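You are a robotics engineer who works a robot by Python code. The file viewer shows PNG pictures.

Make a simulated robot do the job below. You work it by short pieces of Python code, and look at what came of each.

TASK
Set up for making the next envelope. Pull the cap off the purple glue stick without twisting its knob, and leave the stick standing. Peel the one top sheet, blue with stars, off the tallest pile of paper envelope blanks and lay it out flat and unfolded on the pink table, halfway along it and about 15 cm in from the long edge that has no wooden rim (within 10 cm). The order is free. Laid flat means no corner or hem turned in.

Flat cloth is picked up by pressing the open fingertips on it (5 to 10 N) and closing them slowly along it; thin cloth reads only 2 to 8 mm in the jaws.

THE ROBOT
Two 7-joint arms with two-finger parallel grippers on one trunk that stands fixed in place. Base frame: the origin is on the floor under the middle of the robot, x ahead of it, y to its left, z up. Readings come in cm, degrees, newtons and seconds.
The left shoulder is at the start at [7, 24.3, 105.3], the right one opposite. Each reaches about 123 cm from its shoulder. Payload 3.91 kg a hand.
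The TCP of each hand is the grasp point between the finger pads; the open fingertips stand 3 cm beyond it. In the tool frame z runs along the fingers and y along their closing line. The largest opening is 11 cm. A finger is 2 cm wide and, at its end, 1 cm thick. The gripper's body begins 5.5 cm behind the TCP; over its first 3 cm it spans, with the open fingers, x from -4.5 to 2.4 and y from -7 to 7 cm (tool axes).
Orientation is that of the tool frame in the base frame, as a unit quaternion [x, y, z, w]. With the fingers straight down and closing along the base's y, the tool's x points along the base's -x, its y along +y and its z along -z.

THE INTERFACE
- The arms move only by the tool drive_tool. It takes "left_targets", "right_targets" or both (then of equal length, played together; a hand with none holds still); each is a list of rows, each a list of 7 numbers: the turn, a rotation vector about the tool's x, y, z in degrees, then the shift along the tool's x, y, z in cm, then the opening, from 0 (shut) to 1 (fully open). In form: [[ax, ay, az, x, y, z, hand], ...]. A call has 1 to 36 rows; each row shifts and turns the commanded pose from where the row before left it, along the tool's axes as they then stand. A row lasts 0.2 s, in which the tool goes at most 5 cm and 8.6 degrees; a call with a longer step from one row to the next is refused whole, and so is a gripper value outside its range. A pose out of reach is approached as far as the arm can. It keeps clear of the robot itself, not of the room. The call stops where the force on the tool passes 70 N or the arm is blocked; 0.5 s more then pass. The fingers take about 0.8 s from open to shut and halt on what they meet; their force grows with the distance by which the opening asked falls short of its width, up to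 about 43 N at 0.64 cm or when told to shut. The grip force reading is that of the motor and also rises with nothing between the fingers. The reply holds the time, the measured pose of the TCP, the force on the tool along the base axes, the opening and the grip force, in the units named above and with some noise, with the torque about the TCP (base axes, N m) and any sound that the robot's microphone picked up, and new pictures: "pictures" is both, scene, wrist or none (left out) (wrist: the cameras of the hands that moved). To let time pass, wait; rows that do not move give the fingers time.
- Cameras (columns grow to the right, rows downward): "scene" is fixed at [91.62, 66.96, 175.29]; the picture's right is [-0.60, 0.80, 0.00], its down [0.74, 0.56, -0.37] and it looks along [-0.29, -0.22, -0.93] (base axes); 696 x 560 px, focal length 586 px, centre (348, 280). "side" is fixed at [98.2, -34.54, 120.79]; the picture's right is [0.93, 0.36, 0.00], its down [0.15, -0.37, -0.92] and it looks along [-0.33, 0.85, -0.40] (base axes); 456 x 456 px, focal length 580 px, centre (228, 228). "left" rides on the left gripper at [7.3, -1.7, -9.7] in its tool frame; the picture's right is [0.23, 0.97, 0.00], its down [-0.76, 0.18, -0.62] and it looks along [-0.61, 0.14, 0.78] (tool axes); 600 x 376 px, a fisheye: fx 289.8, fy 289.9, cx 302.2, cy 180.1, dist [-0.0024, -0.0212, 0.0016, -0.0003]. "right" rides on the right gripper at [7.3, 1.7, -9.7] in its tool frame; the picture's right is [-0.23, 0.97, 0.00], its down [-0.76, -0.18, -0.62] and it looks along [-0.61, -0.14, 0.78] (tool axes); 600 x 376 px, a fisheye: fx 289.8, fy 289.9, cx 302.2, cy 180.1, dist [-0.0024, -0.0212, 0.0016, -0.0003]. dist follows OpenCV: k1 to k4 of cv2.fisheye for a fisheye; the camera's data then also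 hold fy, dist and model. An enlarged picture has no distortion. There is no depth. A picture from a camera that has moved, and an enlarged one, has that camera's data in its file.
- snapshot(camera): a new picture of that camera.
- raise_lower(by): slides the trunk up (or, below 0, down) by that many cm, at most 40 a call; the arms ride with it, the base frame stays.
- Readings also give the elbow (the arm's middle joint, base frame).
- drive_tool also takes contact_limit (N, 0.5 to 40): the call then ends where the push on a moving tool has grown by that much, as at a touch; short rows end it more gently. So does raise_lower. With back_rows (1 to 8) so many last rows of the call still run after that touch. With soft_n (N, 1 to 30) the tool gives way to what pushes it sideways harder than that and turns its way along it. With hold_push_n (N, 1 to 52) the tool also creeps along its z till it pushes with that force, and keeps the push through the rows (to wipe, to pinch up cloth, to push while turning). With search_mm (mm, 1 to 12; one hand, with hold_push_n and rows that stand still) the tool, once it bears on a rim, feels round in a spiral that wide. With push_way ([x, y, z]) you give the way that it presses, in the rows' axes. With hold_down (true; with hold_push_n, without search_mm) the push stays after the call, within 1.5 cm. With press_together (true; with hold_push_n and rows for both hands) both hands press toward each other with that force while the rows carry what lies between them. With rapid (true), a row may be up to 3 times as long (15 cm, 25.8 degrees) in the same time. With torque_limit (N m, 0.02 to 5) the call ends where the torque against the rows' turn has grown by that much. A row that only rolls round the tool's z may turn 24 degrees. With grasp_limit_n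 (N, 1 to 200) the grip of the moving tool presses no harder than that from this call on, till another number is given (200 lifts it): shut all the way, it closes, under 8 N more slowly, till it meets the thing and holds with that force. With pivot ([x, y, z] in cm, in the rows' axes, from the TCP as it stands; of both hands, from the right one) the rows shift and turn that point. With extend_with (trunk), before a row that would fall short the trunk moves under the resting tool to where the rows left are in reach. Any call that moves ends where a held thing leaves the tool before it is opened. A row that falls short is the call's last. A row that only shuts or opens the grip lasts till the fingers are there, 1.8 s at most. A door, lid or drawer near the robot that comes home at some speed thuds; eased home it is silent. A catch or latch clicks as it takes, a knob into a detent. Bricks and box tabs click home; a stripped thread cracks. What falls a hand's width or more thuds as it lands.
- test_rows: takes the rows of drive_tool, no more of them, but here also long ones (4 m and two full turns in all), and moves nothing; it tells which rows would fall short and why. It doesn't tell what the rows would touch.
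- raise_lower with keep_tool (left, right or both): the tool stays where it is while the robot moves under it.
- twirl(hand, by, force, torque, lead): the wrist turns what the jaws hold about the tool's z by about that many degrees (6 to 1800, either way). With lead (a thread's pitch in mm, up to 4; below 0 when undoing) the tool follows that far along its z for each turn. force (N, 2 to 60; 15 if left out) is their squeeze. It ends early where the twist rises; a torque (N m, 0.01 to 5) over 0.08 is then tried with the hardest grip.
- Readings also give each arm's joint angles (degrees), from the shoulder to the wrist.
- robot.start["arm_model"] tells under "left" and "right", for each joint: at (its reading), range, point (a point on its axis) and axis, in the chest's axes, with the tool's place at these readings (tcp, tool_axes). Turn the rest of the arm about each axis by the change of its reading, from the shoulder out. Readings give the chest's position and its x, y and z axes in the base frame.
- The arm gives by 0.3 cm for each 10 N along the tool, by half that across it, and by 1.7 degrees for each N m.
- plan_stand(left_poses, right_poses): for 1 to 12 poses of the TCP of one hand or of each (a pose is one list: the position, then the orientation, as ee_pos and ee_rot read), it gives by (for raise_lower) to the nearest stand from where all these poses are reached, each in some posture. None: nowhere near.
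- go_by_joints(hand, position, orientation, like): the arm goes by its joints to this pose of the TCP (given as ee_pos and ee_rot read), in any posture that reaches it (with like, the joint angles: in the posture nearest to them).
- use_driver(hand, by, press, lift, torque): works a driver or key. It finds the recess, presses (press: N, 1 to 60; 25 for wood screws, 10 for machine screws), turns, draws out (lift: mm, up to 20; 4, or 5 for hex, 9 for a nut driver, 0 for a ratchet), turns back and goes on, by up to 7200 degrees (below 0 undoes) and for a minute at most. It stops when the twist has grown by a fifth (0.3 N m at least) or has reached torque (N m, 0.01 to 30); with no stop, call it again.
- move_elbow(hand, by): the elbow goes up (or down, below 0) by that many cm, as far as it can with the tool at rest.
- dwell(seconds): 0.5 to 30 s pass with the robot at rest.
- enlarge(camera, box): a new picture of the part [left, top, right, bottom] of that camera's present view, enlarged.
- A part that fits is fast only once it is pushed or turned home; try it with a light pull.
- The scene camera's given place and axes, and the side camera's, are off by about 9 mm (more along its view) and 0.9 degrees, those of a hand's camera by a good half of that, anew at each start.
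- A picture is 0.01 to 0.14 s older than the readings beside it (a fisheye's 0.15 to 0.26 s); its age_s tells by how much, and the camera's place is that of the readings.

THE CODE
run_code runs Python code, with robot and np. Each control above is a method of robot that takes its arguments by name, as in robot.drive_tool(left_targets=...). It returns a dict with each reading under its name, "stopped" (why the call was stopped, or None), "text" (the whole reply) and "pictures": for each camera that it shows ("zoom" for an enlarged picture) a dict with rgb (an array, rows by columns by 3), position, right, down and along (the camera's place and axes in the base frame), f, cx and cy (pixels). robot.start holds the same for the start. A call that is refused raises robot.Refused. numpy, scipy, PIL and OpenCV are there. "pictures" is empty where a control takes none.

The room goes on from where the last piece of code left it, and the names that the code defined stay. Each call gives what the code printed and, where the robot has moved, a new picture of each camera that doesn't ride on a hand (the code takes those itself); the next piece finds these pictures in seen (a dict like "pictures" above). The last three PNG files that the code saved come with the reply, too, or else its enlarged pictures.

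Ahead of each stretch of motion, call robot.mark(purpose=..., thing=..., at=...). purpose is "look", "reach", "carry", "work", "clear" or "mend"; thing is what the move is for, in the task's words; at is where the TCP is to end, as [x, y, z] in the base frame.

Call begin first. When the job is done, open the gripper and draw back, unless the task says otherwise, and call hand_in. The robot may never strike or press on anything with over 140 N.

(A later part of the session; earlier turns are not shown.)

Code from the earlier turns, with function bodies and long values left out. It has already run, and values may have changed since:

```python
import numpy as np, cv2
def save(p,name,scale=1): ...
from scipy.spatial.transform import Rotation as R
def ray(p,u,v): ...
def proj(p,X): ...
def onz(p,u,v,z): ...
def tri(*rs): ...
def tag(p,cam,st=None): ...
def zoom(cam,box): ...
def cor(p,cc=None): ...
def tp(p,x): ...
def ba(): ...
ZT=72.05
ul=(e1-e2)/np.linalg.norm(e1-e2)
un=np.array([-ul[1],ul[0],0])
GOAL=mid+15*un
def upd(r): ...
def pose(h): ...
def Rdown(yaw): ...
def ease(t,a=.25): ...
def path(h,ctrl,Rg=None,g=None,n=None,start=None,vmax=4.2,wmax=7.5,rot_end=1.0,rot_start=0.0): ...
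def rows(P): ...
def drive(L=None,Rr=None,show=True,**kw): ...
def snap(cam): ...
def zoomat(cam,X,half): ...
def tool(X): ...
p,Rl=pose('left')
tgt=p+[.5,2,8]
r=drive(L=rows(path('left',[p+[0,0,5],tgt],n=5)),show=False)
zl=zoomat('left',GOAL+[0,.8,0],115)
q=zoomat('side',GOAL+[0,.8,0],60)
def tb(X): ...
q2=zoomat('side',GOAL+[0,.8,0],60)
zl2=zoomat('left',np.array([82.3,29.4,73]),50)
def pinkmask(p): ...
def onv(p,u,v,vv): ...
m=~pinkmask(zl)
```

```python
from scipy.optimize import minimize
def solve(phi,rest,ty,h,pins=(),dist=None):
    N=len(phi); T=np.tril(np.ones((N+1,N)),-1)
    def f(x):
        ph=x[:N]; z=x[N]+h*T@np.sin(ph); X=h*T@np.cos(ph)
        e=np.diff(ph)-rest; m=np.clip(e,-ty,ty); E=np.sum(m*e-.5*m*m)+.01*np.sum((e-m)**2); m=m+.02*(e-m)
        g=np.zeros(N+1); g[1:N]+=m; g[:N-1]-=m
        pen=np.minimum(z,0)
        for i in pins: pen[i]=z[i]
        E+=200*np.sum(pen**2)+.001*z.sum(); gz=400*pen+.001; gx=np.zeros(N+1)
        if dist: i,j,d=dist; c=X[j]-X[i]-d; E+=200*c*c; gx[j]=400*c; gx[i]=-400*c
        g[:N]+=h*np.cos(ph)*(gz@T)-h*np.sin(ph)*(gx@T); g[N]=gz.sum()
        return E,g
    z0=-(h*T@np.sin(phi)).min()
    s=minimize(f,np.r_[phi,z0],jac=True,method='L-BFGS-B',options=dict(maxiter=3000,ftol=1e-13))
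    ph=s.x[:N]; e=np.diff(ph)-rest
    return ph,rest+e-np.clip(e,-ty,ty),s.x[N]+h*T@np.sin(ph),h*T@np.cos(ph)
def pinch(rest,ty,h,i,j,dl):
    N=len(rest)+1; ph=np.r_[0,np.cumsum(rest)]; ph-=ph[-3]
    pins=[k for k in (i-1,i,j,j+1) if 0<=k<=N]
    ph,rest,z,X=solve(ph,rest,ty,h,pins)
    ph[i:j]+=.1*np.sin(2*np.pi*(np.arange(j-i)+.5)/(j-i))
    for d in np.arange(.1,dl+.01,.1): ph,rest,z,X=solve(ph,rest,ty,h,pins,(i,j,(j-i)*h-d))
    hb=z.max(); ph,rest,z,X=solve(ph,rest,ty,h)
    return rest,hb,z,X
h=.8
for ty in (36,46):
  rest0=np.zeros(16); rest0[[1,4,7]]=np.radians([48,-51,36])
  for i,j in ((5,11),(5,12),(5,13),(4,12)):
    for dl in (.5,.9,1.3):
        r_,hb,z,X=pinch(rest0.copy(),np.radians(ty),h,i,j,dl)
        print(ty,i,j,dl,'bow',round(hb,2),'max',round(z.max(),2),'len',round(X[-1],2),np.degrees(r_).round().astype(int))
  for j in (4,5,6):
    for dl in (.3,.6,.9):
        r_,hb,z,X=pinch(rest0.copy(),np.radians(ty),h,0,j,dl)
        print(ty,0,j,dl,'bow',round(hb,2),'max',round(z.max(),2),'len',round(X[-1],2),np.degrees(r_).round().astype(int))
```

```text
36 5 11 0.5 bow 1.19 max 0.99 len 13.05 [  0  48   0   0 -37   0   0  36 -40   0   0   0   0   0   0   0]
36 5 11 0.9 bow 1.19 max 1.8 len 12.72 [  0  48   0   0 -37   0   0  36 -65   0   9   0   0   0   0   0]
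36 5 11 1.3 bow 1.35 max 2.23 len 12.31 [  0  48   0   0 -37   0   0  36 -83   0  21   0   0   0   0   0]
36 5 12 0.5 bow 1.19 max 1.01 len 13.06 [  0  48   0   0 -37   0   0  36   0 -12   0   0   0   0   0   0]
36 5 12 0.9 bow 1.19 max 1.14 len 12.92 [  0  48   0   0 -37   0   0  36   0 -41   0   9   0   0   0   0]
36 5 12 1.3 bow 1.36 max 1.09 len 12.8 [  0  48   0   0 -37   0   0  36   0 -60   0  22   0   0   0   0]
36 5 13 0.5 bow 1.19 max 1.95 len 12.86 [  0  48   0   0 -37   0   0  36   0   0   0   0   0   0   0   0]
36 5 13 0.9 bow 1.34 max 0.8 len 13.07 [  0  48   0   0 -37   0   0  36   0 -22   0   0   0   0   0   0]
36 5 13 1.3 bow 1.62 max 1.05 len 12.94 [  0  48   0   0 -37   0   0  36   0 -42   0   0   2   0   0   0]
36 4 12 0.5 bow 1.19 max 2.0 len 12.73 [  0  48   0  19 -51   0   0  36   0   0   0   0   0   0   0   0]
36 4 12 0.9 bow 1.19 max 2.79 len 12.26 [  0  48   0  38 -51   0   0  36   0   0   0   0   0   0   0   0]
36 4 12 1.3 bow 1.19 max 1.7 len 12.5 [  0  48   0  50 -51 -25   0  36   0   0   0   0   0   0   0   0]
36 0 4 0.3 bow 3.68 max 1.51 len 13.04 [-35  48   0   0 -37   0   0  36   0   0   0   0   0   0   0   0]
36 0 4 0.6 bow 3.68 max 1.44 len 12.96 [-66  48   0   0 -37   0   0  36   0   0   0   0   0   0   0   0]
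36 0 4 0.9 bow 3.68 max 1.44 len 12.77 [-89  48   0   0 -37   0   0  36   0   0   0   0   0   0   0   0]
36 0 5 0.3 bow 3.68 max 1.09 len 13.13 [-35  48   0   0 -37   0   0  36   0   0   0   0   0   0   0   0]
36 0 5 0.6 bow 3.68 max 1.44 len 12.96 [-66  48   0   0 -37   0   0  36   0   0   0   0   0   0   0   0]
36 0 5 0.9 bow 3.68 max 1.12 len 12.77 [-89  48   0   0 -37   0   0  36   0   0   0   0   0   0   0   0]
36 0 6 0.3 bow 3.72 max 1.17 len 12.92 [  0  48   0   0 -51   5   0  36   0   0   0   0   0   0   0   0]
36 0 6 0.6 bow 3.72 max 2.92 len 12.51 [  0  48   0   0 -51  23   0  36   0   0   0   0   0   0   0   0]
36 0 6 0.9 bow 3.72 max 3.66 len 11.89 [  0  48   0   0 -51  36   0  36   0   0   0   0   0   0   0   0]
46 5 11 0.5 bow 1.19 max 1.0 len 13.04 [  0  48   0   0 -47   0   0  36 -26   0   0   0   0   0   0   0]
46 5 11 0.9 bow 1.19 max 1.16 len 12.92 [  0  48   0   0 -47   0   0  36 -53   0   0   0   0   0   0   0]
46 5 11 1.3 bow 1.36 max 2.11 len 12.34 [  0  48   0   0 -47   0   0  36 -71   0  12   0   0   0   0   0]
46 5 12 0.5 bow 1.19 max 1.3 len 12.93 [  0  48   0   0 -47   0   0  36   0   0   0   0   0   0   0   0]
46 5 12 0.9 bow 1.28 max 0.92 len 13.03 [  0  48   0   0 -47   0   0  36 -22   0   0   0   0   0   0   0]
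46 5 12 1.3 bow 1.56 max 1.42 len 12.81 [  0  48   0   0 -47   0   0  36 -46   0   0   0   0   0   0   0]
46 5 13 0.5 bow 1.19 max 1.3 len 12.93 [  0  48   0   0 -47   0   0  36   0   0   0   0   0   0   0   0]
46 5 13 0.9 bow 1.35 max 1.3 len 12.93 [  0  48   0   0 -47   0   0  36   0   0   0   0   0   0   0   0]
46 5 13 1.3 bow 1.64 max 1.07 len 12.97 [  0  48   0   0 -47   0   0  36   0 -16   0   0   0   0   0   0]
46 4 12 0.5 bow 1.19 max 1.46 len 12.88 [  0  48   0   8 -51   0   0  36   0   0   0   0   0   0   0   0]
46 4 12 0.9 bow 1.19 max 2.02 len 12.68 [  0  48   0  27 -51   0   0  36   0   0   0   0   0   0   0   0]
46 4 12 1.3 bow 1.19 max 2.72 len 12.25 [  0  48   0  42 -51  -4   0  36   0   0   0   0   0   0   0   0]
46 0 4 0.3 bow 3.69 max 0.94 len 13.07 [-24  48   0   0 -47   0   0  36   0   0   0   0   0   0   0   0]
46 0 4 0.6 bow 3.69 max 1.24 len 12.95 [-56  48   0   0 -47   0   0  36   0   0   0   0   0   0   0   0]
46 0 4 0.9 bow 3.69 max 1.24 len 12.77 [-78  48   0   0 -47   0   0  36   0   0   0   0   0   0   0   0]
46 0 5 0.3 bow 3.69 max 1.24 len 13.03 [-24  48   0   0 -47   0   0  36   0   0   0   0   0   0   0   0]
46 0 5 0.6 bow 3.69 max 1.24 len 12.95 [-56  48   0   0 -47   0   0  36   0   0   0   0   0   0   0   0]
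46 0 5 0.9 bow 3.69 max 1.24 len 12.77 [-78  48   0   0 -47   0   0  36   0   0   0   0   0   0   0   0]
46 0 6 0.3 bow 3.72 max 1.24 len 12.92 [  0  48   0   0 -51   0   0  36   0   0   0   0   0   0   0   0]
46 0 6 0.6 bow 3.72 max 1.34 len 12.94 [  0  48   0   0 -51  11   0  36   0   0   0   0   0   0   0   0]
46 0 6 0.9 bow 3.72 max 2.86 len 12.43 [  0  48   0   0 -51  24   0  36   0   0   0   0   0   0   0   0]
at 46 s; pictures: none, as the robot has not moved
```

```python
def pinch2(rest,ty,h,i,j,dl):
    N=len(rest)+1; ph=np.r_[0,np.cumsum(rest)]; ph-=ph[-3]
    pins=[i-1,i,j,j+1]
    ph,rest,z,X=solve(ph,rest,ty,h,pins)
    ph[i:j]+=.2*np.sin(2*np.pi*(np.arange(j-i)+.5)/(j-i))
    ds=np.arange(.1,dl+.01,.1)
    for d in ds: ph,rest,z,X=solve(ph,rest,ty,h,pins,(i,j,(j-i)*h-d))
    hb=z[i:j].max()
    for d in ds[::-1]: ph,rest,z,X=solve(ph,rest,ty,h,pins,(i,j,(j-i)*h-d+.08))
    ph,rest,z,X=solve(ph,rest,ty,h)
    return rest,hb,z,X
for ty in (34,42):
  rest0=np.zeros(16); rest0[[1,4,7]]=np.radians([48,-51,36])
  for i,j in ((5,10),(5,11),(6,11),(6,12),(5,12)):
    for dl in (.3,.6,.9):
        r_,hb,z,X=pinch2(rest0.copy(),np.radians(ty),h,i,j,dl)
        print(ty,i,j,dl,'bow',round(hb,2),'max',round(z.max(),2),'mean',round(z.mean(),2),'len',round(X[-1],2),np.degrees(r_).round().astype(int)[:13])
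print(tb(pose('left')[0]))
```

```text
34 5 10 0.3 bow 0.46 max 1.0 mean 0.38 len 13.06 [  0  48   0   0 -35   0   0  36 -37   1   0   0   0]
34 5 10 0.6 bow 0.62 max 0.97 mean 0.45 len 13.0 [  0  48   0   0 -35   0   0  36 -57  17   0   0   0]
34 5 10 0.9 bow 0.76 max 0.79 mean 0.24 len 12.98 [  0  48   0   0 -35   0   0  36 -58  36   0   0   0]
34 5 11 0.3 bow 0.53 max 1.22 mean 0.34 len 13.06 [  0  48   0   0 -35   0   0  36 -21   0   0   0   0]
34 5 11 0.6 bow 0.89 max 1.07 mean 0.52 len 13.0 [  0  48   0   0 -35   0   0  36 -51   0   0   0   0]
34 5 11 0.9 bow 1.13 max 1.17 mean 0.5 len 12.94 [  0  48   0   0 -35   0   0  36 -56   0  11   0   0]
34 6 11 0.3 bow 0.53 max 1.22 mean 0.34 len 13.06 [  0  48   0   0 -35   0   0  36 -21   0   0   0   0]
34 6 11 0.6 bow 0.89 max 1.08 mean 0.5 len 13.02 [  0  48   0   0 -35   0   0  36 -51   0   0   0   0]
34 6 11 0.9 bow 1.13 max 1.33 mean 0.69 len 12.92 [  0  48   0   0 -35   0   0  36 -56   0  11   0   0]
34 6 12 0.3 bow 0.62 max 1.88 mean 0.52 len 12.9 [  0  48   0   0 -35   0   0  36   0   0   0   0   0]
34 6 12 0.6 bow 0.92 max 0.81 mean 0.3 len 13.06 [  0  48   0   0 -35   0   0  36   0 -25   0   1   0]
34 6 12 0.9 bow 1.14 max 0.81 mean 0.33 len 12.96 [  0  48   0   0 -35   0   0  36   0 -44   0  11   0]
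34 5 12 0.3 bow 0.62 max 2.08 mean 0.54 len 12.83 [  0  48   0   0 -35   0   0  36   0   0   0   0   0]
34 5 12 0.6 bow 0.92 max 1.21 mean 0.39 len 13.0 [  0  48   0   0 -35   0   0  36   0 -25   0   1   0]
34 5 12 0.9 bow 1.14 max 0.81 mean 0.33 len 12.96 [  0  48   0   0 -35   0   0  36   0 -44   0  11   0]
42 5 10 0.3 bow 0.46 max 0.92 mean 0.31 len 13.07 [  0  48   0   0 -43   0   0  36 -29   0   0   0   0]
42 5 10 0.6 bow 0.62 max 1.66 mean 0.77 len 12.72 [  0  48   0   0 -43   0   0  36 -60   8   0   0   0]
42 5 10 0.9 bow 0.75 max 1.23 mean 0.53 len 12.85 [  0  48   0   0 -43   0   0  36 -66  26   0   0   0]
42 5 11 0.3 bow 0.51 max 1.0 mean 0.31 len 13.04 [  0  48   0   0 -43   0   0  36  -7   0   0   0   0]
42 5 11 0.6 bow 0.91 max 1.21 mean 0.37 len 12.92 [  0  48   0   0 -43   0   0  36 -40   0   0   0   0]
42 5 11 0.9 bow 1.14 max 1.8 mean 0.83 len 12.65 [  0  48   0   0 -43   0   0  36 -58   0   3   0   0]
42 6 11 0.3 bow 0.51 max 1.0 mean 0.31 len 13.04 [  0  48   0   0 -43   0   0  36  -7   0   0   0   0]
42 6 11 0.6 bow 0.91 max 1.21 mean 0.37 len 12.92 [  0  48   0   0 -43   0   0  36 -40   0   0   0   0]
42 6 11 0.9 bow 1.14 max 1.8 mean 0.83 len 12.65 [  0  48   0   0 -43   0   0  36 -58   0   3   0   0]
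42 6 12 0.3 bow 0.62 max 1.56 mean 0.45 len 12.91 [  0  48   0   0 -43   0   0  36   0   0   0   0   0]
42 6 12 0.6 bow 0.91 max 1.04 mean 0.35 len 13.02 [  0  48   0   0 -43   0   0  36   0  -7   0   0   0]
42 6 12 0.9 bow 1.13 max 0.85 mean 0.31 len 13.0 [  0  48   0   0 -43   0   0  36   0 -31   0   3   0]
42 5 12 0.3 bow 0.62 max 1.56 mean 0.45 len 12.91 [  0  48   0   0 -43   0   0  36   0   0   0   0   0]
42 5 12 0.6 bow 0.91 max 1.04 mean 0.35 len 13.02 [  0  48   0   0 -43   0   0  36   0  -7   0   0   0]
42 5 12 0.9 bow 1.13 max 0.95 mean 0.34 len 12.97 [  0  48   0   0 -43   0   0  36   0 -31   0   3   0]
[-0.04  2.27 10.69]
at 46 s; pictures: none, as the robot has not moved
```

```python
def fromtb(u,v,z): return GOAL+u*ul+v*un+[0,0,z]
robot.mark(purpose='mend',thing='top sheet, blue with stars',at=[float(x) for x in fromtb(-1.3,.65,3)])
g0=4.8/11
r=drive(L=rows(path('left',[fromtb(-1.3,.65,8),fromtb(-1.3,.65,5.1)],g=g0,n=6)),show=False)
print(tb(pose('left')[0]),r['left_width'])
p,Rl=pose('left'); e=tool(fromtb(-1.3,.65,5.1)); print(e)
r=drive(L=[[0,0,0,0,float(e[1]),.3,g0]]+[[0,0,0,0,0,.3,g0]]*4+[[0,0,0,0,0,.12,g0]]*12,contact_limit=4,show=False)
print(r['stopped'],tb(pose('left')[0]),r['left_ft_force'],r['left_width'])
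r=drive(L=[[0,0,0,0,0,0,g0]]*5,hold_push_n=8,show=False)
print(tb(pose('left')[0]),r['left_mean force'],r['left_wrist_torque'],r['left_width'])
zl=zoomat('left',fromtb(-1.3,.65,0),150); save(zl,'a.png',1.5)
q=zoomat('side',GOAL+[0,.8,0],60); save(q,'b.png',2)
```

```text
[-1.06  0.54  5.06] 5.42
[-0.11  0.24 -0.04]
stopped in row 13 (left hand): the force on the tool changed by as much as was asked; the commanded pose now lies on the row's line, as far along as the tool got [-1.32  0.46  3.01] [0.6, -0.2, 0.7] 4.84
[-1.33  0.48  2.98] [-0.74, -0.38, 8.0] [-0.08, 0.03, 0.0] 4.84
at 52 s; pictures: scene, side, a.png, b.png
```

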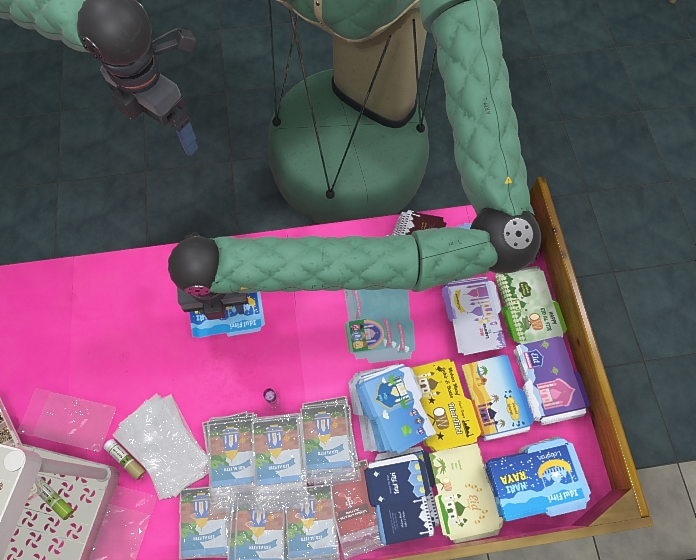

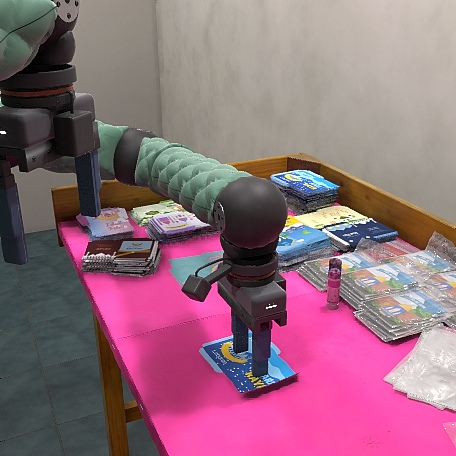

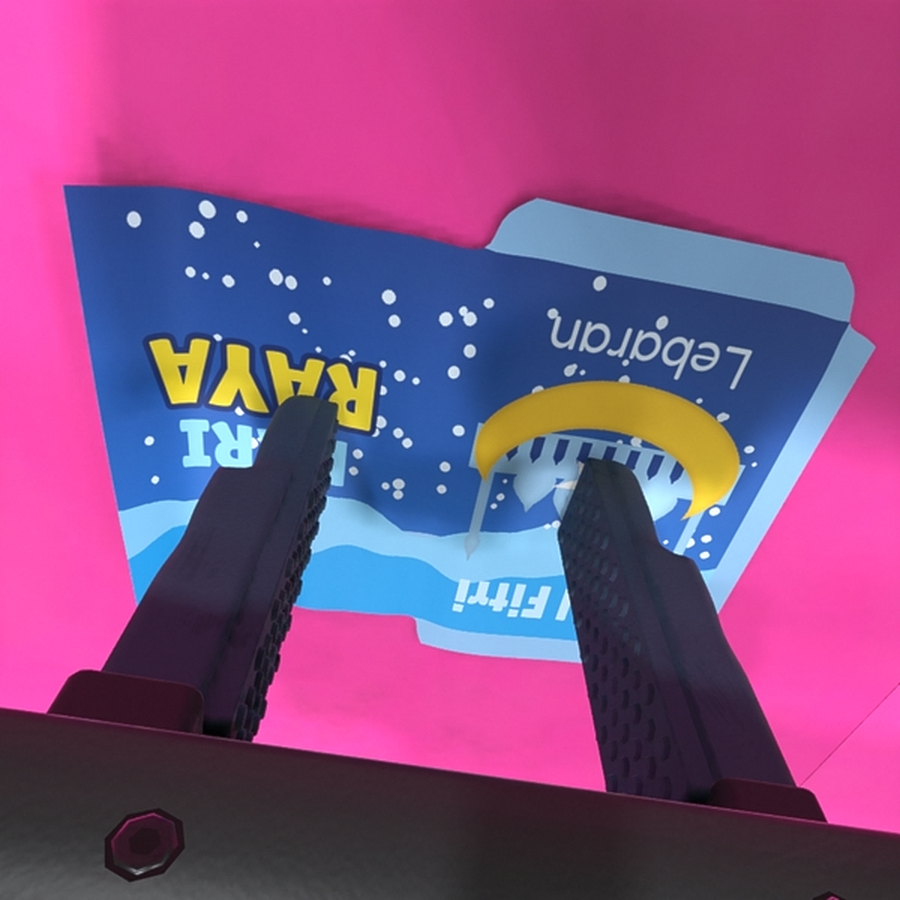

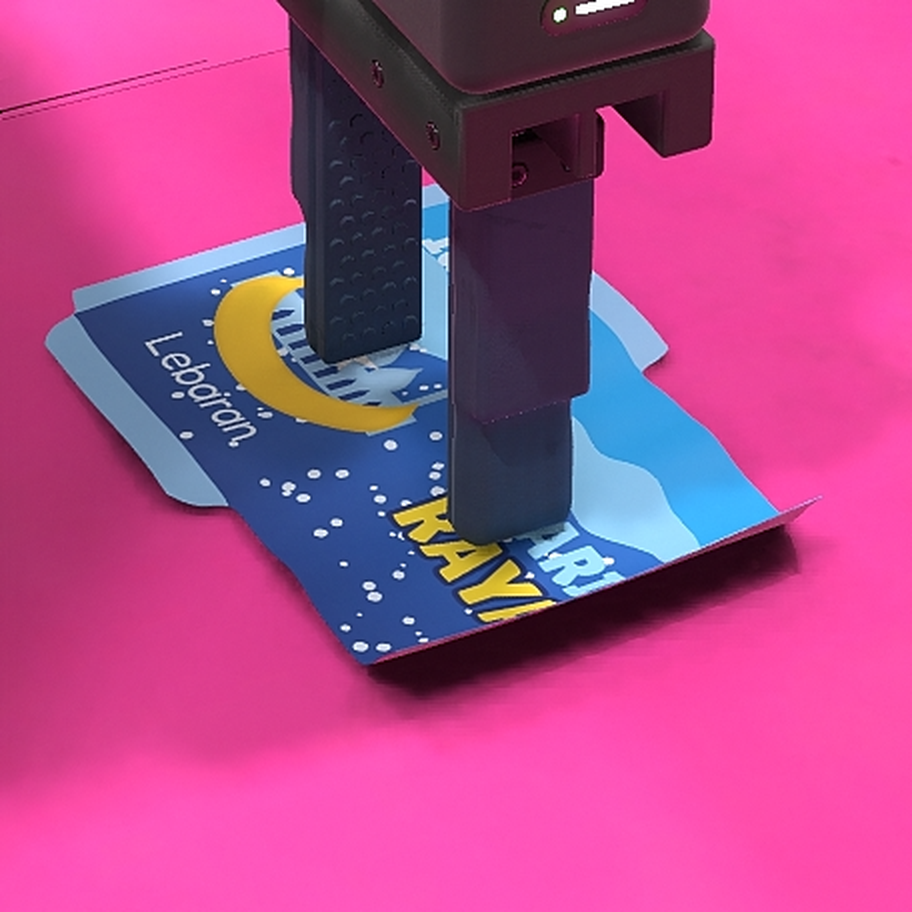

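```python
r=drive(L=[[0,0,0,0,0,0,4.45/11]]*2+[[0,0,0,0,0,0,4.1/11]]*3,hold_push_n=8,show=False)
print(tb(pose('left')[0]),r['left_mean force'],r['left_wrist_torque'],r['left_width'])
zl=zoomat('left',fromtb(-1.3,.65,0),150); save(zl,'a.png',1.5)
q=zoomat('side',GOAL+[0,.8,0],60); save(q,'b.png',2)
```

```text
[-1.33  0.46  2.98] [-0.29, 0.16, 7.99] [-0.02, 0.06, 0.0] 4.13
at 54 s; pictures: scene, side, a.png, b.png
```

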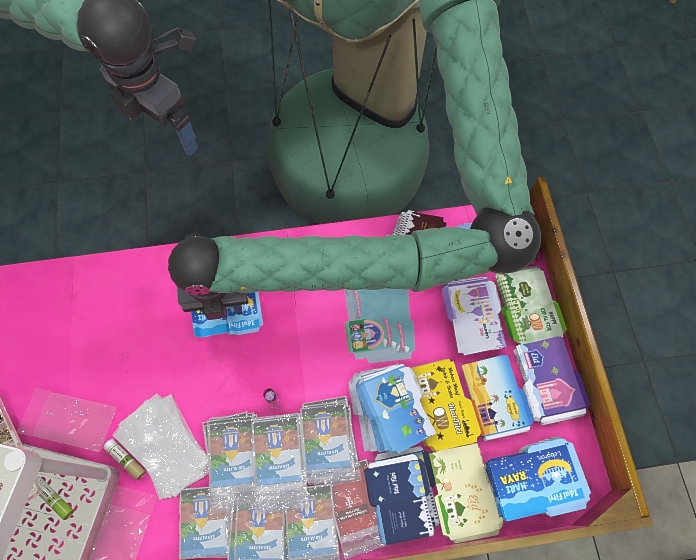

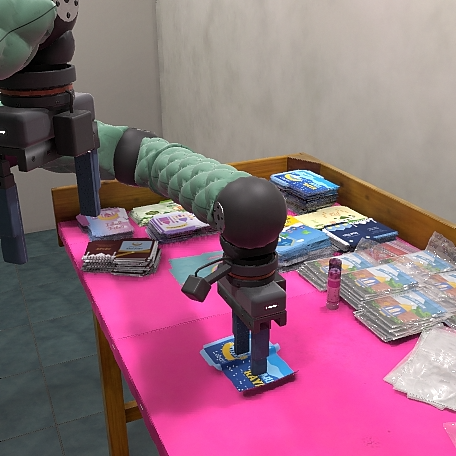

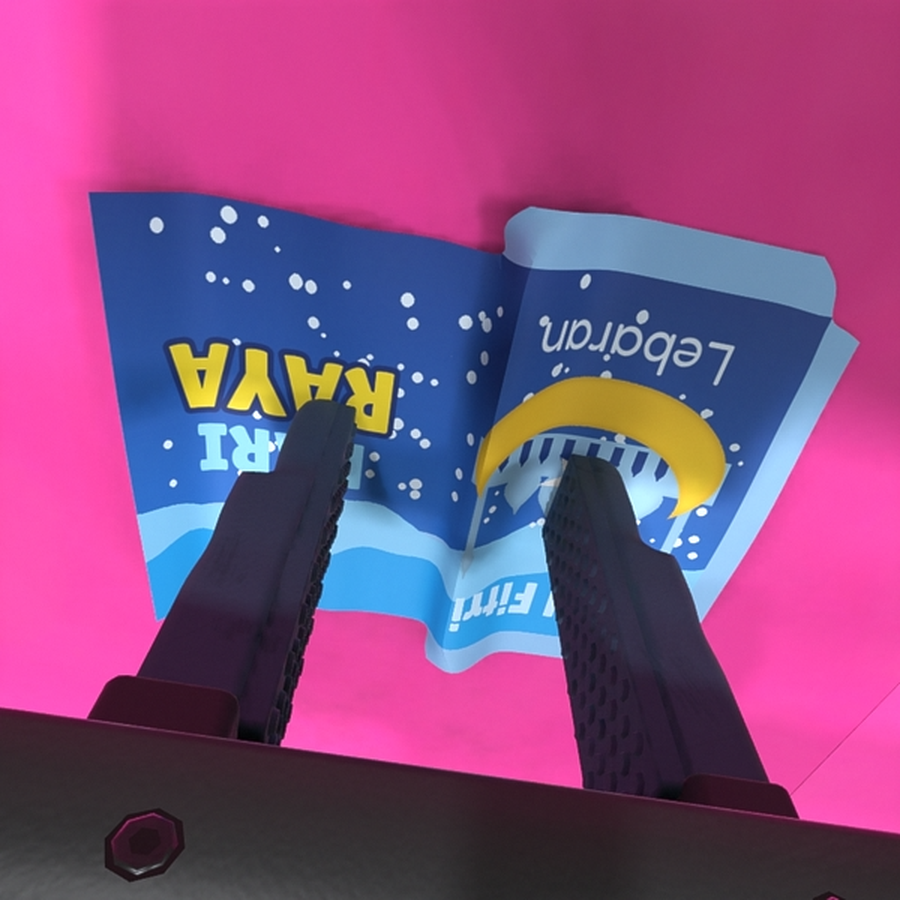

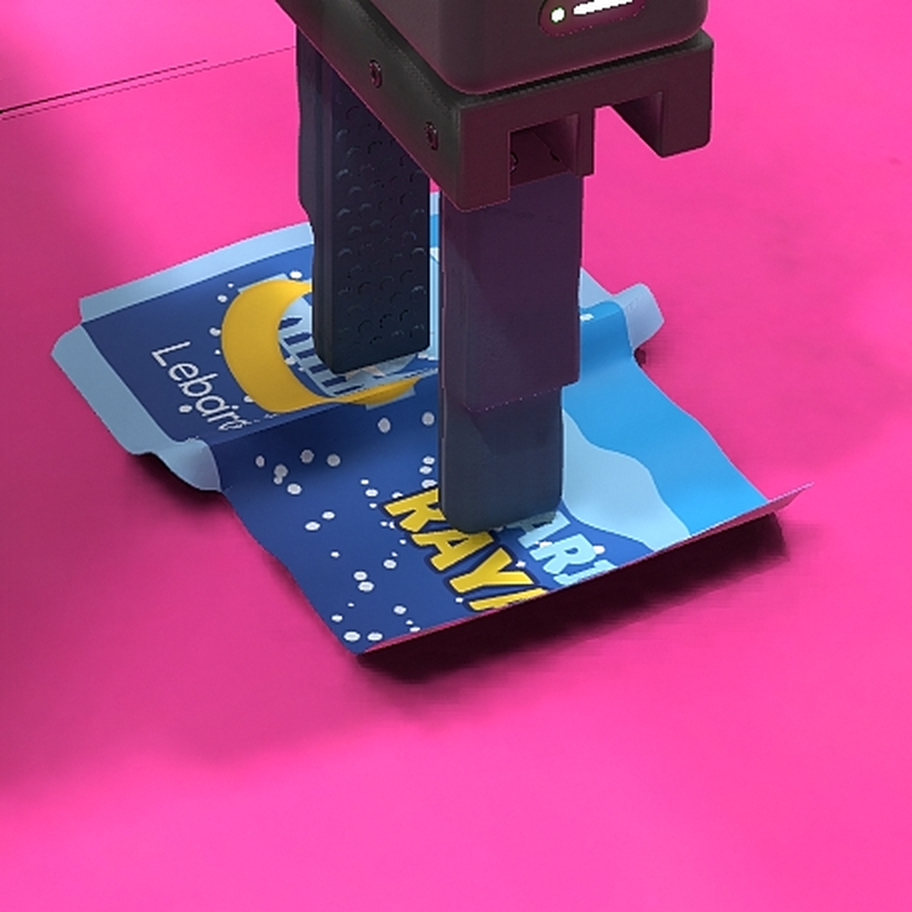

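```python
r=drive(L=[[0,0,0,0,0,0,w/11] for w in (4.5,4.9,5.25,5.25,5.25)],hold_push_n=9,show=False)
print(tb(pose('left')[0]),r['left_mean force'],r['left_wrist_torque'],r['left_width'])
q=zoomat('side',GOAL+[0,.8,0],60); save(q,'c.png',2)
p,Rl=pose('left')
robot.mark(purpose='clear',thing='top sheet, blue with stars',at=[float(x) for x in p+[0,0,3]])
r=drive(L=rows(path('left',[p+[0,0,3.3]],n=4)),show=False)
print(tb(pose('left')[0]))
import time; time.sleep(.4)
zl=zoomat('left',fromtb(-1.3,.65,0),140); save(zl,'a.png',1.5)
q=zoomat('side',GOAL+[0,.8,0],60); save(q,'b.png',2)
```

```text
[-1.32  0.48  2.98] [0.88, -0.97, 8.28] [0.0, 0.08, -0.01] 5.2
[-1.3   0.47  5.94]
at 56 s; pictures: scene, side, c.png, a.png, b.png
```

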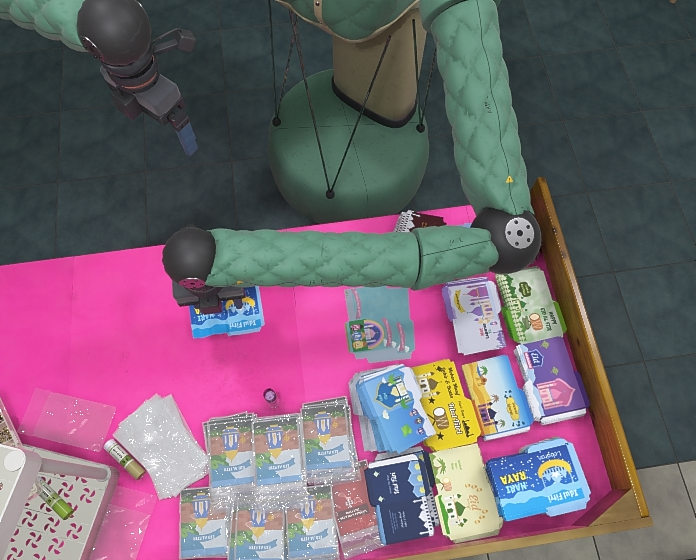

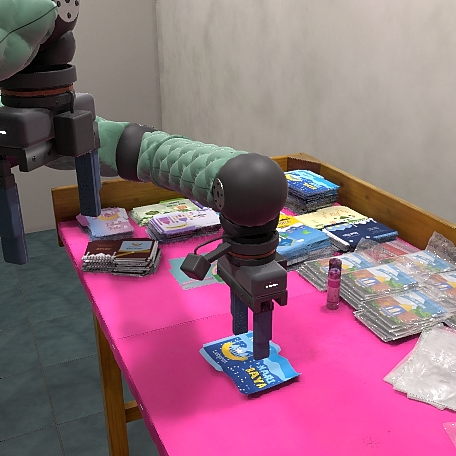

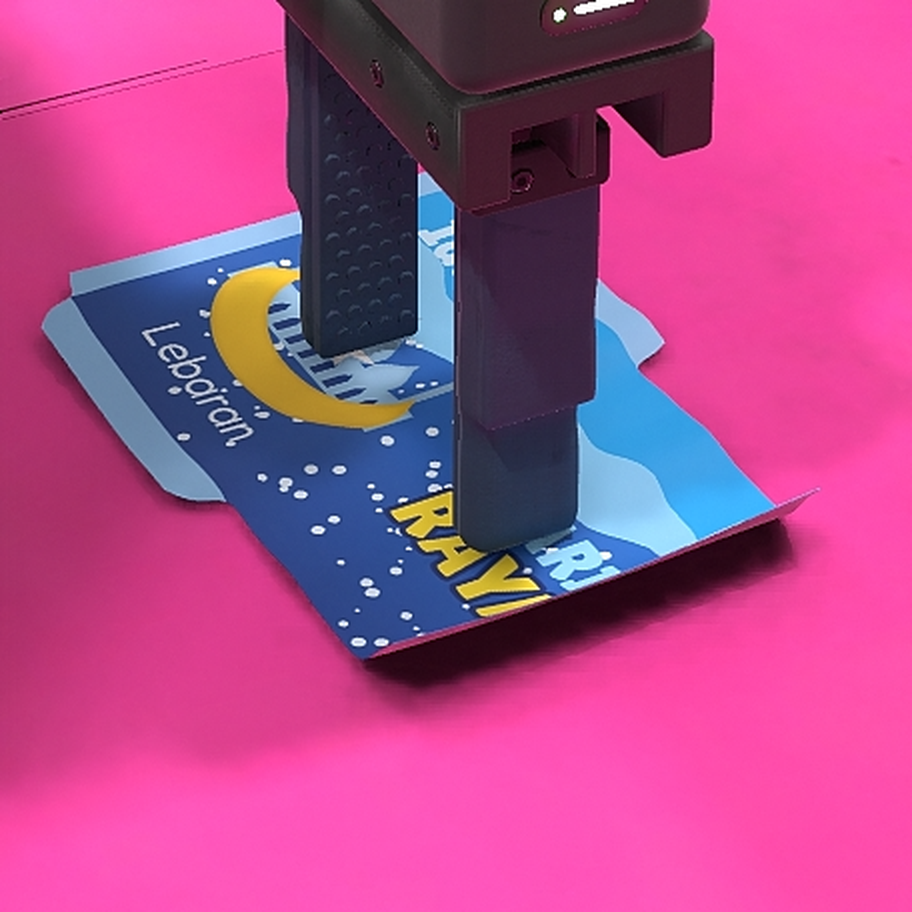

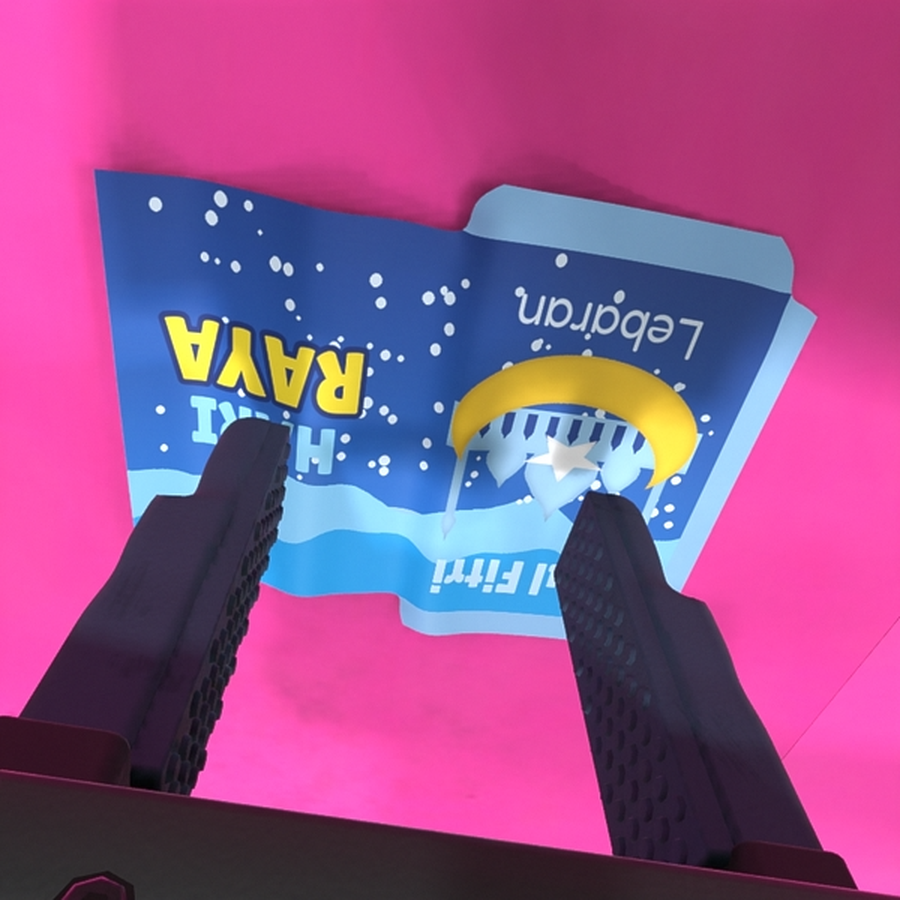

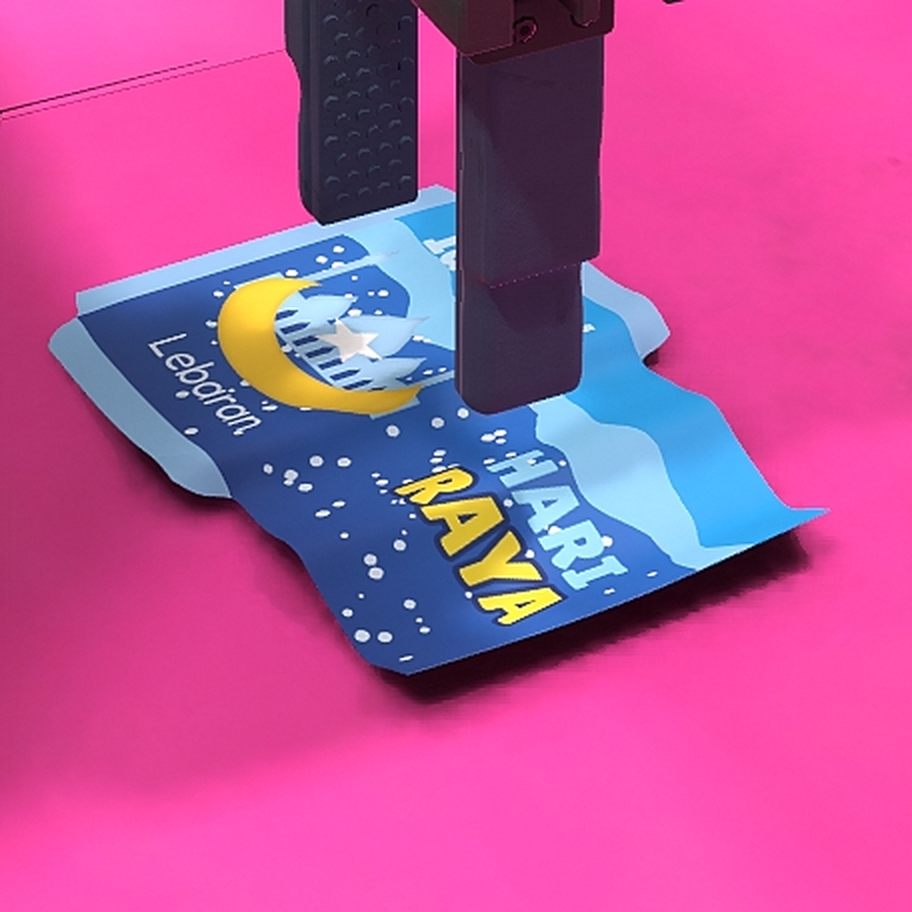

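```python
for n,(a1,b1) in {'A':((95,169),(408,674)),'ridgeB':((293,596),(705,394)),'notchB':((398,593),(643,360)),'E':((402,625),(670,334)),'notchA':((465,231),(229,497)),'C':((818,317),(77,292)),'star':((564,459),(348,340)),'flapA':((504,184),(172,481)),'flapC':((784,238),(48,346)),'dot':((221,199),(362,636)),'dot2':((275,264),(370,560)),'dot3':((561,261),(191,431))}.items():
    X,e=tri(ray(cor(zl),a1[0]/1.5,a1[1]/1.5),ray(cor(q),b1[0]/2,b1[1]/2)); print(n,tb(X),e)
print('B',tb(onv(q,831/2,509/2,4.6)))
```

```text
A [ 5.45 -3.31  0.98] [0.02 0.02]
ridgeB [1.36 4.48 1.35] [0.04 0.04]
notchB [-1.09  4.59  0.43] [0.07 0.07]
E [-1.36  5.33  0.65] [0.02 0.02]
notchA [-0.66 -3.74  0.42] [0.03 0.03]
C [-7.51 -3.82  0.39] [0.03 0.03]
star [-3.78  0.01  0.58] [0.02 0.02]
flapA [-1.08 -4.63  0.75] [0.03 0.03]
flapC [-6.21 -4.91  0.33] [0.04 0.04]
dot [ 3.58 -3.22  0.35] [0. 0.]
dot2 [ 2.48 -2.55  0.91] [0.01 0.01]
dot3 [-2.42 -3.69  0.61] [0.03 0.03]
B [5.46 4.6  1.72]
at 56 s; pictures: none, as the robot has not moved
```

```python
zs=zoomat('scene',fromtb(-1.3,2,0),55); save(zs,'a.png',1.5)
```

```text
at 56 s; pictures: a.png
```

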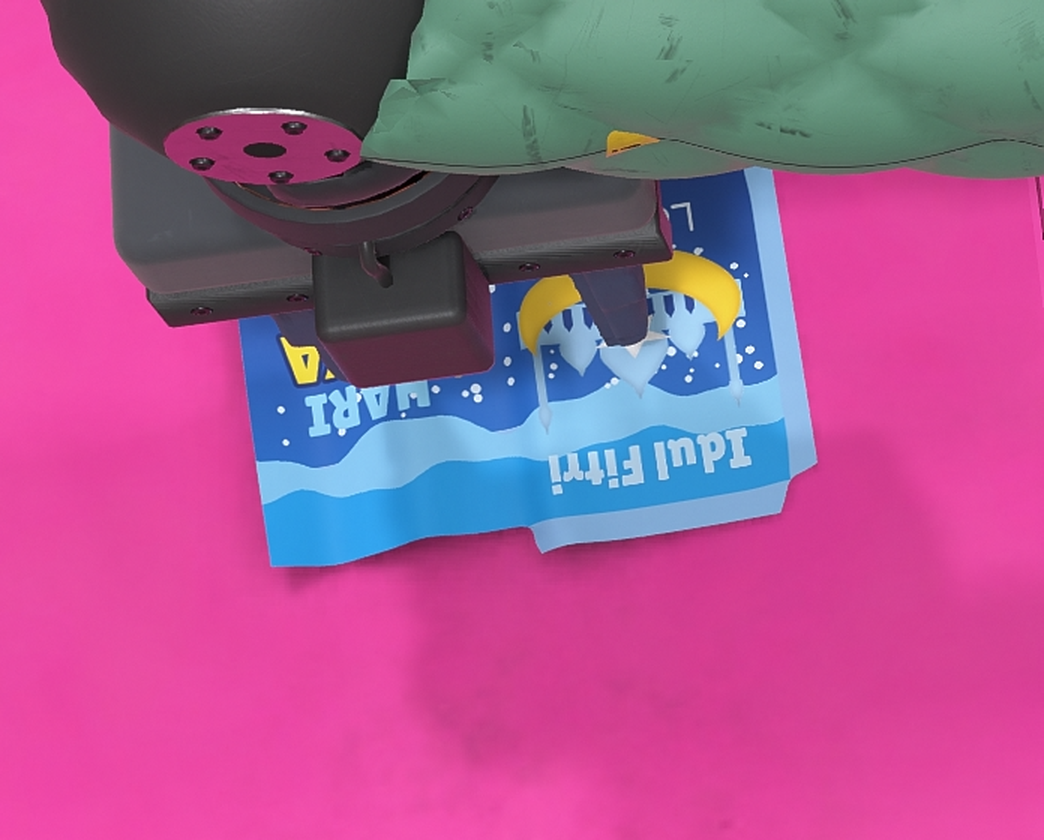

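```python
for n,(a1,b1) in {'B':((272,566),(831,509)),'valB':((335,564),(786,506)),'ridgeB':((428,537),(703,393)),'notchB':((528,526),(643,360)),'E':((543,553),(670,334)),'D':((818,463),(436,185))}.items():
    X,e=tri(ray(cor(zs),a1[0]/1.5,a1[1]/1.5),ray(cor(q),b1[0]/2,b1[1]/2)); print(n,tb(X),e)
from scipy.spatial import cKDTree
def box(x,y,z,s=.6):
    g=np.meshgrid(*[np.linspace(a,b,int(abs(b-a)/s)+2) for a,b in (x,y,z)]); return np.stack([k.ravel() for k in g],1)
def ball(c,r,n=300):
    v=np.random.RandomState(0).randn(n,3); return np.array(c)+r*v/np.linalg.norm(v,axis=1)[:,None]
def handpts(h,w):
    s=-1 if h=='left' else 1
    cam=np.array([7.3,1.7*s,-9.7])-1.3*np.array([-.61,-.14*s,.78])
    return np.vstack([box((-1,1),(w/2,w/2+1.2),(-5.5,3)),box((-1,1),(-w/2-1.2,-w/2),(-5.5,3)),box((-2.4,2.4),(-6.5,6.5),(-10.3,-5.5)),box((-4.5,-2.4),(-1.6,1.6),(-9.6,-5.8)),ball([0,0,-13],3.8),ball([0,0,-19],4.9),ball(cam,2.3),ball((cam+[3,0,-14])/2,1.2)])
def Rside(az,tilt):
    a_,t=np.radians([az,tilt]); z=np.array([np.cos(a_)*np.cos(t),np.sin(a_)*np.cos(t),-np.sin(t)]); x=np.array([np.cos(a_)*np.sin(t),np.sin(a_)*np.sin(t),np.cos(t)])
    return R.from_matrix(np.stack([x,np.cross(z,x),z],1))
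def world(h,P): return P[1].apply(handpts(h,P[2]*11))+P[0]
def clear(PL,PR):
    A,B=world('left',PL),world('right',PR); return cKDTree(A).query(B)[0].min(),A[:,2].min()-ZT,B[:,2].min()-ZT
G=np.array([84.98,46.37,ZT])
AZ=60
RR=Rside(AZ,23); RL=Rside(AZ,105)
gR=G+[0,0,3.25]-RR.apply([0,0,1.7]); gL=G+[0,0,7.2]-RL.apply([0,0,2.0])
print(gR,gL,clear((gL,RL,4.5/11),(gR,RR,2/11)))
preL=gL+[0,0,5.0]; preR=gR-RR.apply([0,0,5.0])
pL=pose('left')[0]; pR=pose('right')[0]
PL=path('left',[pL+[0,1,11],preL+[-1,-3,5],preL],RL,4.5/11,n=30,rot_start=.04)
PR=path('right',[pR+[4,7,-3],preR-RR.apply([0,0,12])+[0,0,4],preR],RR,4.5/11,n=30)
stick=np.array([G+[0,0,z] for z in np.arange(0,8.4,.5)])
for a_,b_ in list(zip(PL,PR))[::2]:
    print(a_[0],b_[0],np.array(clear(a_,b_)),'stick',np.array([cKDTree(world(h_,x)).query(stick)[0].min()-1 for h_,x in(('left',a_),('right',b_))]))
print(np.linalg.norm(np.array(rows(PL))[:,:3],axis=1).max(), (pose('left')[1].inv()*RL).as_rotvec(degrees=True),(pose('right')[1].inv()*RR).as_rotvec(degrees=True))
print(robot.test_rows(left_targets=rows(PL+[(gL,RL,.4)]),right_targets=rows(PR+[(gR,RR,.4)]))['text'])
```

```text
B [4.66 5.11 1.01] [0. 0.]
valB [3.35 5.03 0.19] [0.01 0.01]
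ridgeB [0.89 4.84 0.97] [0.08 0.08]
notchB [-1.33  4.77  0.28] [0.01 0.01]
E [-1.67  5.53  0.41] [0. 0.]
D [-8.38  4.08  0.02] [0.02 0.02]
[84.2  45.01 75.96] [85.24 46.82 81.18] (np.float64(1.531759098288951), np.float64(5.97525512860841), np.float64(1.8215446795115042))
[77.34 28.17 77.99] [63.49  9.33 99.85] [10.51  2.94 24.78] stick [14.44 39.28]
[77.34 28.2  78.3 ] [63.73  9.74 99.67] [ 9.88  3.25 24.53] stick [14.49 38.77]
[77.37 28.35 79.23] [64.43 10.96 99.09] [ 7.93  4.16 23.66] stick [14.62 37.24]
[77.5  28.75 80.74] [65.58 12.97 98.05] [ 4.56  5.58 22.2 ] stick [14.41 34.74]
[77.84 29.64 82.68] [67.17 15.7  96.49] [ 1.85  7.41 20.19] stick [13.33 31.37]
[78.4  30.99 84.52] [68.86 18.61 94.71] [ 2.35  9.13 18.09] stick [12.2  27.85]
[79.11 32.65 86.02] [70.53 21.48 92.86] [ 1.38 10.54 16.11] stick [10.69 24.44]
[79.93 34.52 87.18] [72.19 24.33 90.94] [ 1.87 11.65 14.23] stick [ 9.25 21.1 ]
[80.82 36.52 88.01] [73.82 27.14 88.97] [ 2.27 12.46 12.46] stick [ 7.69 17.72]
[81.74 38.61 88.53] [75.45 29.92 86.94] [ 1.68 12.99 10.75] stick [ 6.55 14.41]
[82.69 40.75 88.72] [77.05 32.68 84.86] [ 3.   13.22  9.1 ] stick [ 5.8  11.21]
[83.63 42.89 88.54] [78.63 35.39 82.72] [ 4.8  13.11  7.45] stick [5.1 8.2]
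[84.45 44.8  87.92] [80.07 37.88 80.67] [ 5.72 12.58  5.9 ] stick [4.22 5.55]
[84.95 46.04 87.11] [81.09 39.64 79.16] [ 6.06 11.84  4.74] stick [3.5  3.92]
[85.18 46.65 86.44] [81.7  40.68 78.23] [ 6.13 11.22  4.02] stick [2.97 3.04]
[85.24 46.82 86.18] [81.9  41.03 77.92] [ 6.11 10.98  3.78] stick [2.8  2.76]
7.645810308164237 [ 21.7   -2.75 163.7 ] [-68.91  39.74 103.76]
every row is in reach
at 56 s; pictures: scene, side
```

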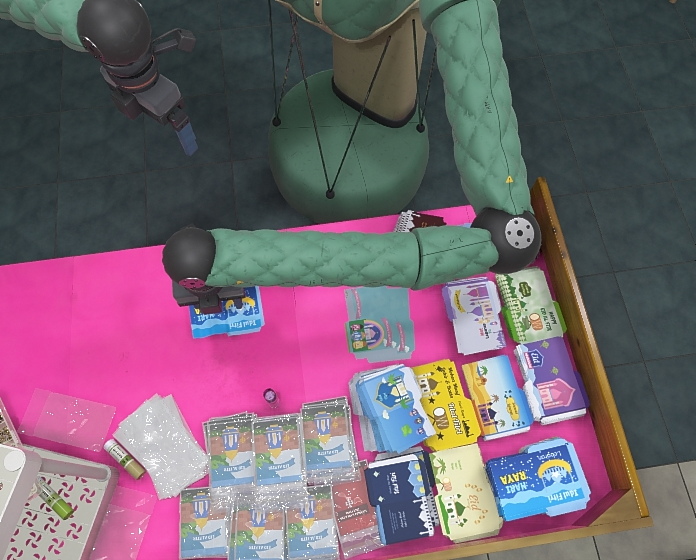

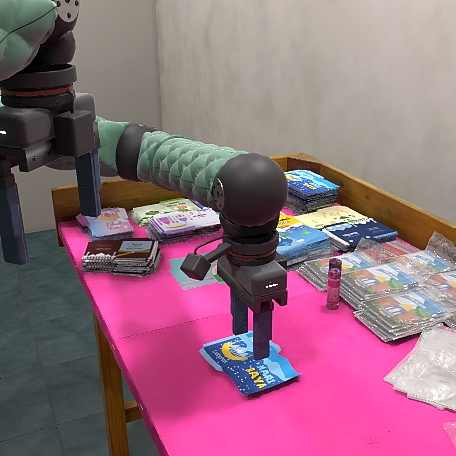

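```python
PLr=path('left',[pL+[0,1,11],preL+[-1,-3,5],preL],RL,4.5/11,n=30,rot_start=.02)
PLp=path('left',[pL+[0,3,10],preL+[-1,-3,4],preL],RL,4.5/11,n=24)
PL=[(PLp[min(i,24)][0],PLr[min(i,30)][1],PLr[min(i,30)][2]) for i in range(37)]
PR=path('right',[pR+[4,7,-4],preR-RR.apply([0,0,12])+[0,0,3],preR],RR,4.5/11,n=24); PR=[PR[0]]*12+PR
for a_,b_ in list(zip(PL,PR))[::3]:
    print(a_[0],b_[0],np.array(clear(a_,b_)),'stick',np.array([cKDTree(world(h_,x)).query(stick)[0].min()-1 for h_,x in(('left',a_),('right',b_))]))
mc=min(clear(a_,b_)[0] for a_,b_ in zip(PL,PR)); t=robot.test_rows(left_targets=rows(PL),right_targets=rows(PR))['text']; print(mc,t)
if mc>4.5 and 'every row' in t:
    robot.mark(purpose='reach',thing='purple glue stick',at=[float(x) for x in gR])
    r=drive(L=rows(PL),Rr=rows(PR))
    time.sleep(.4)
    pl=snap('left'); pr=snap('right'); save(pl,'a.png',2); save(pr,'b.png',2)
```

```text
[77.34 28.17 77.99] [63.49  9.33 99.85] [10.51  2.94 24.78] stick [14.44 39.28]
[77.36 28.51 78.98] [63.49  9.33 99.85] [10.    3.92 24.78] stick [14.4  39.28]
[77.71 29.95 81.74] [63.49  9.33 99.85] [ 9.49  6.56 24.78] stick [13.61 39.28]
[78.75 32.69 84.72] [63.49  9.33 99.85] [13.24  9.37 24.78] stick [10.63 39.28]
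[80.23 36.02 86.76] [63.49  9.33 99.85] [19.11 11.28 24.78] stick [ 7.58 39.28]
[81.95 39.67 87.88] [64.28 10.71 99.04] [21.92 12.33 23.66] stick [ 4.93 37.48]
[83.76 43.43 87.94] [66.64 14.79 96.52] [20.98 12.4  20.32] stick [ 3.67 32.28]
[84.97 46.1  86.89] [69.75 20.15 93.02] [19.31 11.43 16.3 ] stick [ 3.07 25.74]
[85.24 46.82 86.18] [72.84 25.46 89.41] [16.01 10.84 12.78] stick [ 2.78 19.44]
[85.24 46.82 86.18] [75.91 30.71 85.7 ] [12.1  10.94  9.67] stick [ 2.79 13.26]
[85.24 46.82 86.18] [78.93 35.91 81.89] [ 6.87 10.98  6.75] stick [2.8  7.58]
[85.24 46.82 86.18] [81.16 39.76 78.93] [ 5.65 10.98  4.54] stick [2.8  3.83]
[85.24 46.82 86.18] [81.9  41.03 77.92] [ 6.11 10.98  3.78] stick [2.8  2.76]
5.5909678044298845 every row is in reach
time: 64.4
left_ee_pos: [85.31, 46.86, 86.14]
left_ee_rot: [0.858, 0.497, -0.114, 0.065]
left_ft_force: [0.5, -0.3, -0.3]
left_wrist_torque: [-0.02, 0.03, -0.02]
left_width: 4.7
left_grip_force: 0.0
left_joint angles: [70.0, 53.7, -58.3, 81.1, 90.6, -104.1, -93.9]
left_elbow: [39.99, 66.23, 95.23]
right_ee_pos: [81.67, 40.89, 78.16]
right_ee_rot: [0.72, 0.42, 0.478, -0.277]
right_ft_force: [-0.2, -0.6, -0.5]
right_wrist_torque: [0.01, 0.0, 0.0]
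right_width: 4.53
right_grip_force: 0.0
right_joint angles: [53.3, -2.4, -63.0, 80.9, -143.8, 39.8, 10.9]
right_elbow: [51.27, -18.45, 74.52]
left joints allow a turn about the tool's z of: [70.0, -260.0]
right joints allow a turn about the tool's z of: [60.0, -250.0]
trunk travel left (down, up): [-49.9, 44.1]
chest position: [1.04, 0.55, 105.27]
chest axes: [[0.9999, 0.0, -0.0103], [0.0, 1.0, -0.005], [0.0103, 0.005, 0.9999]]
at 64 s; pictures: scene, side, a.png, b.png
```

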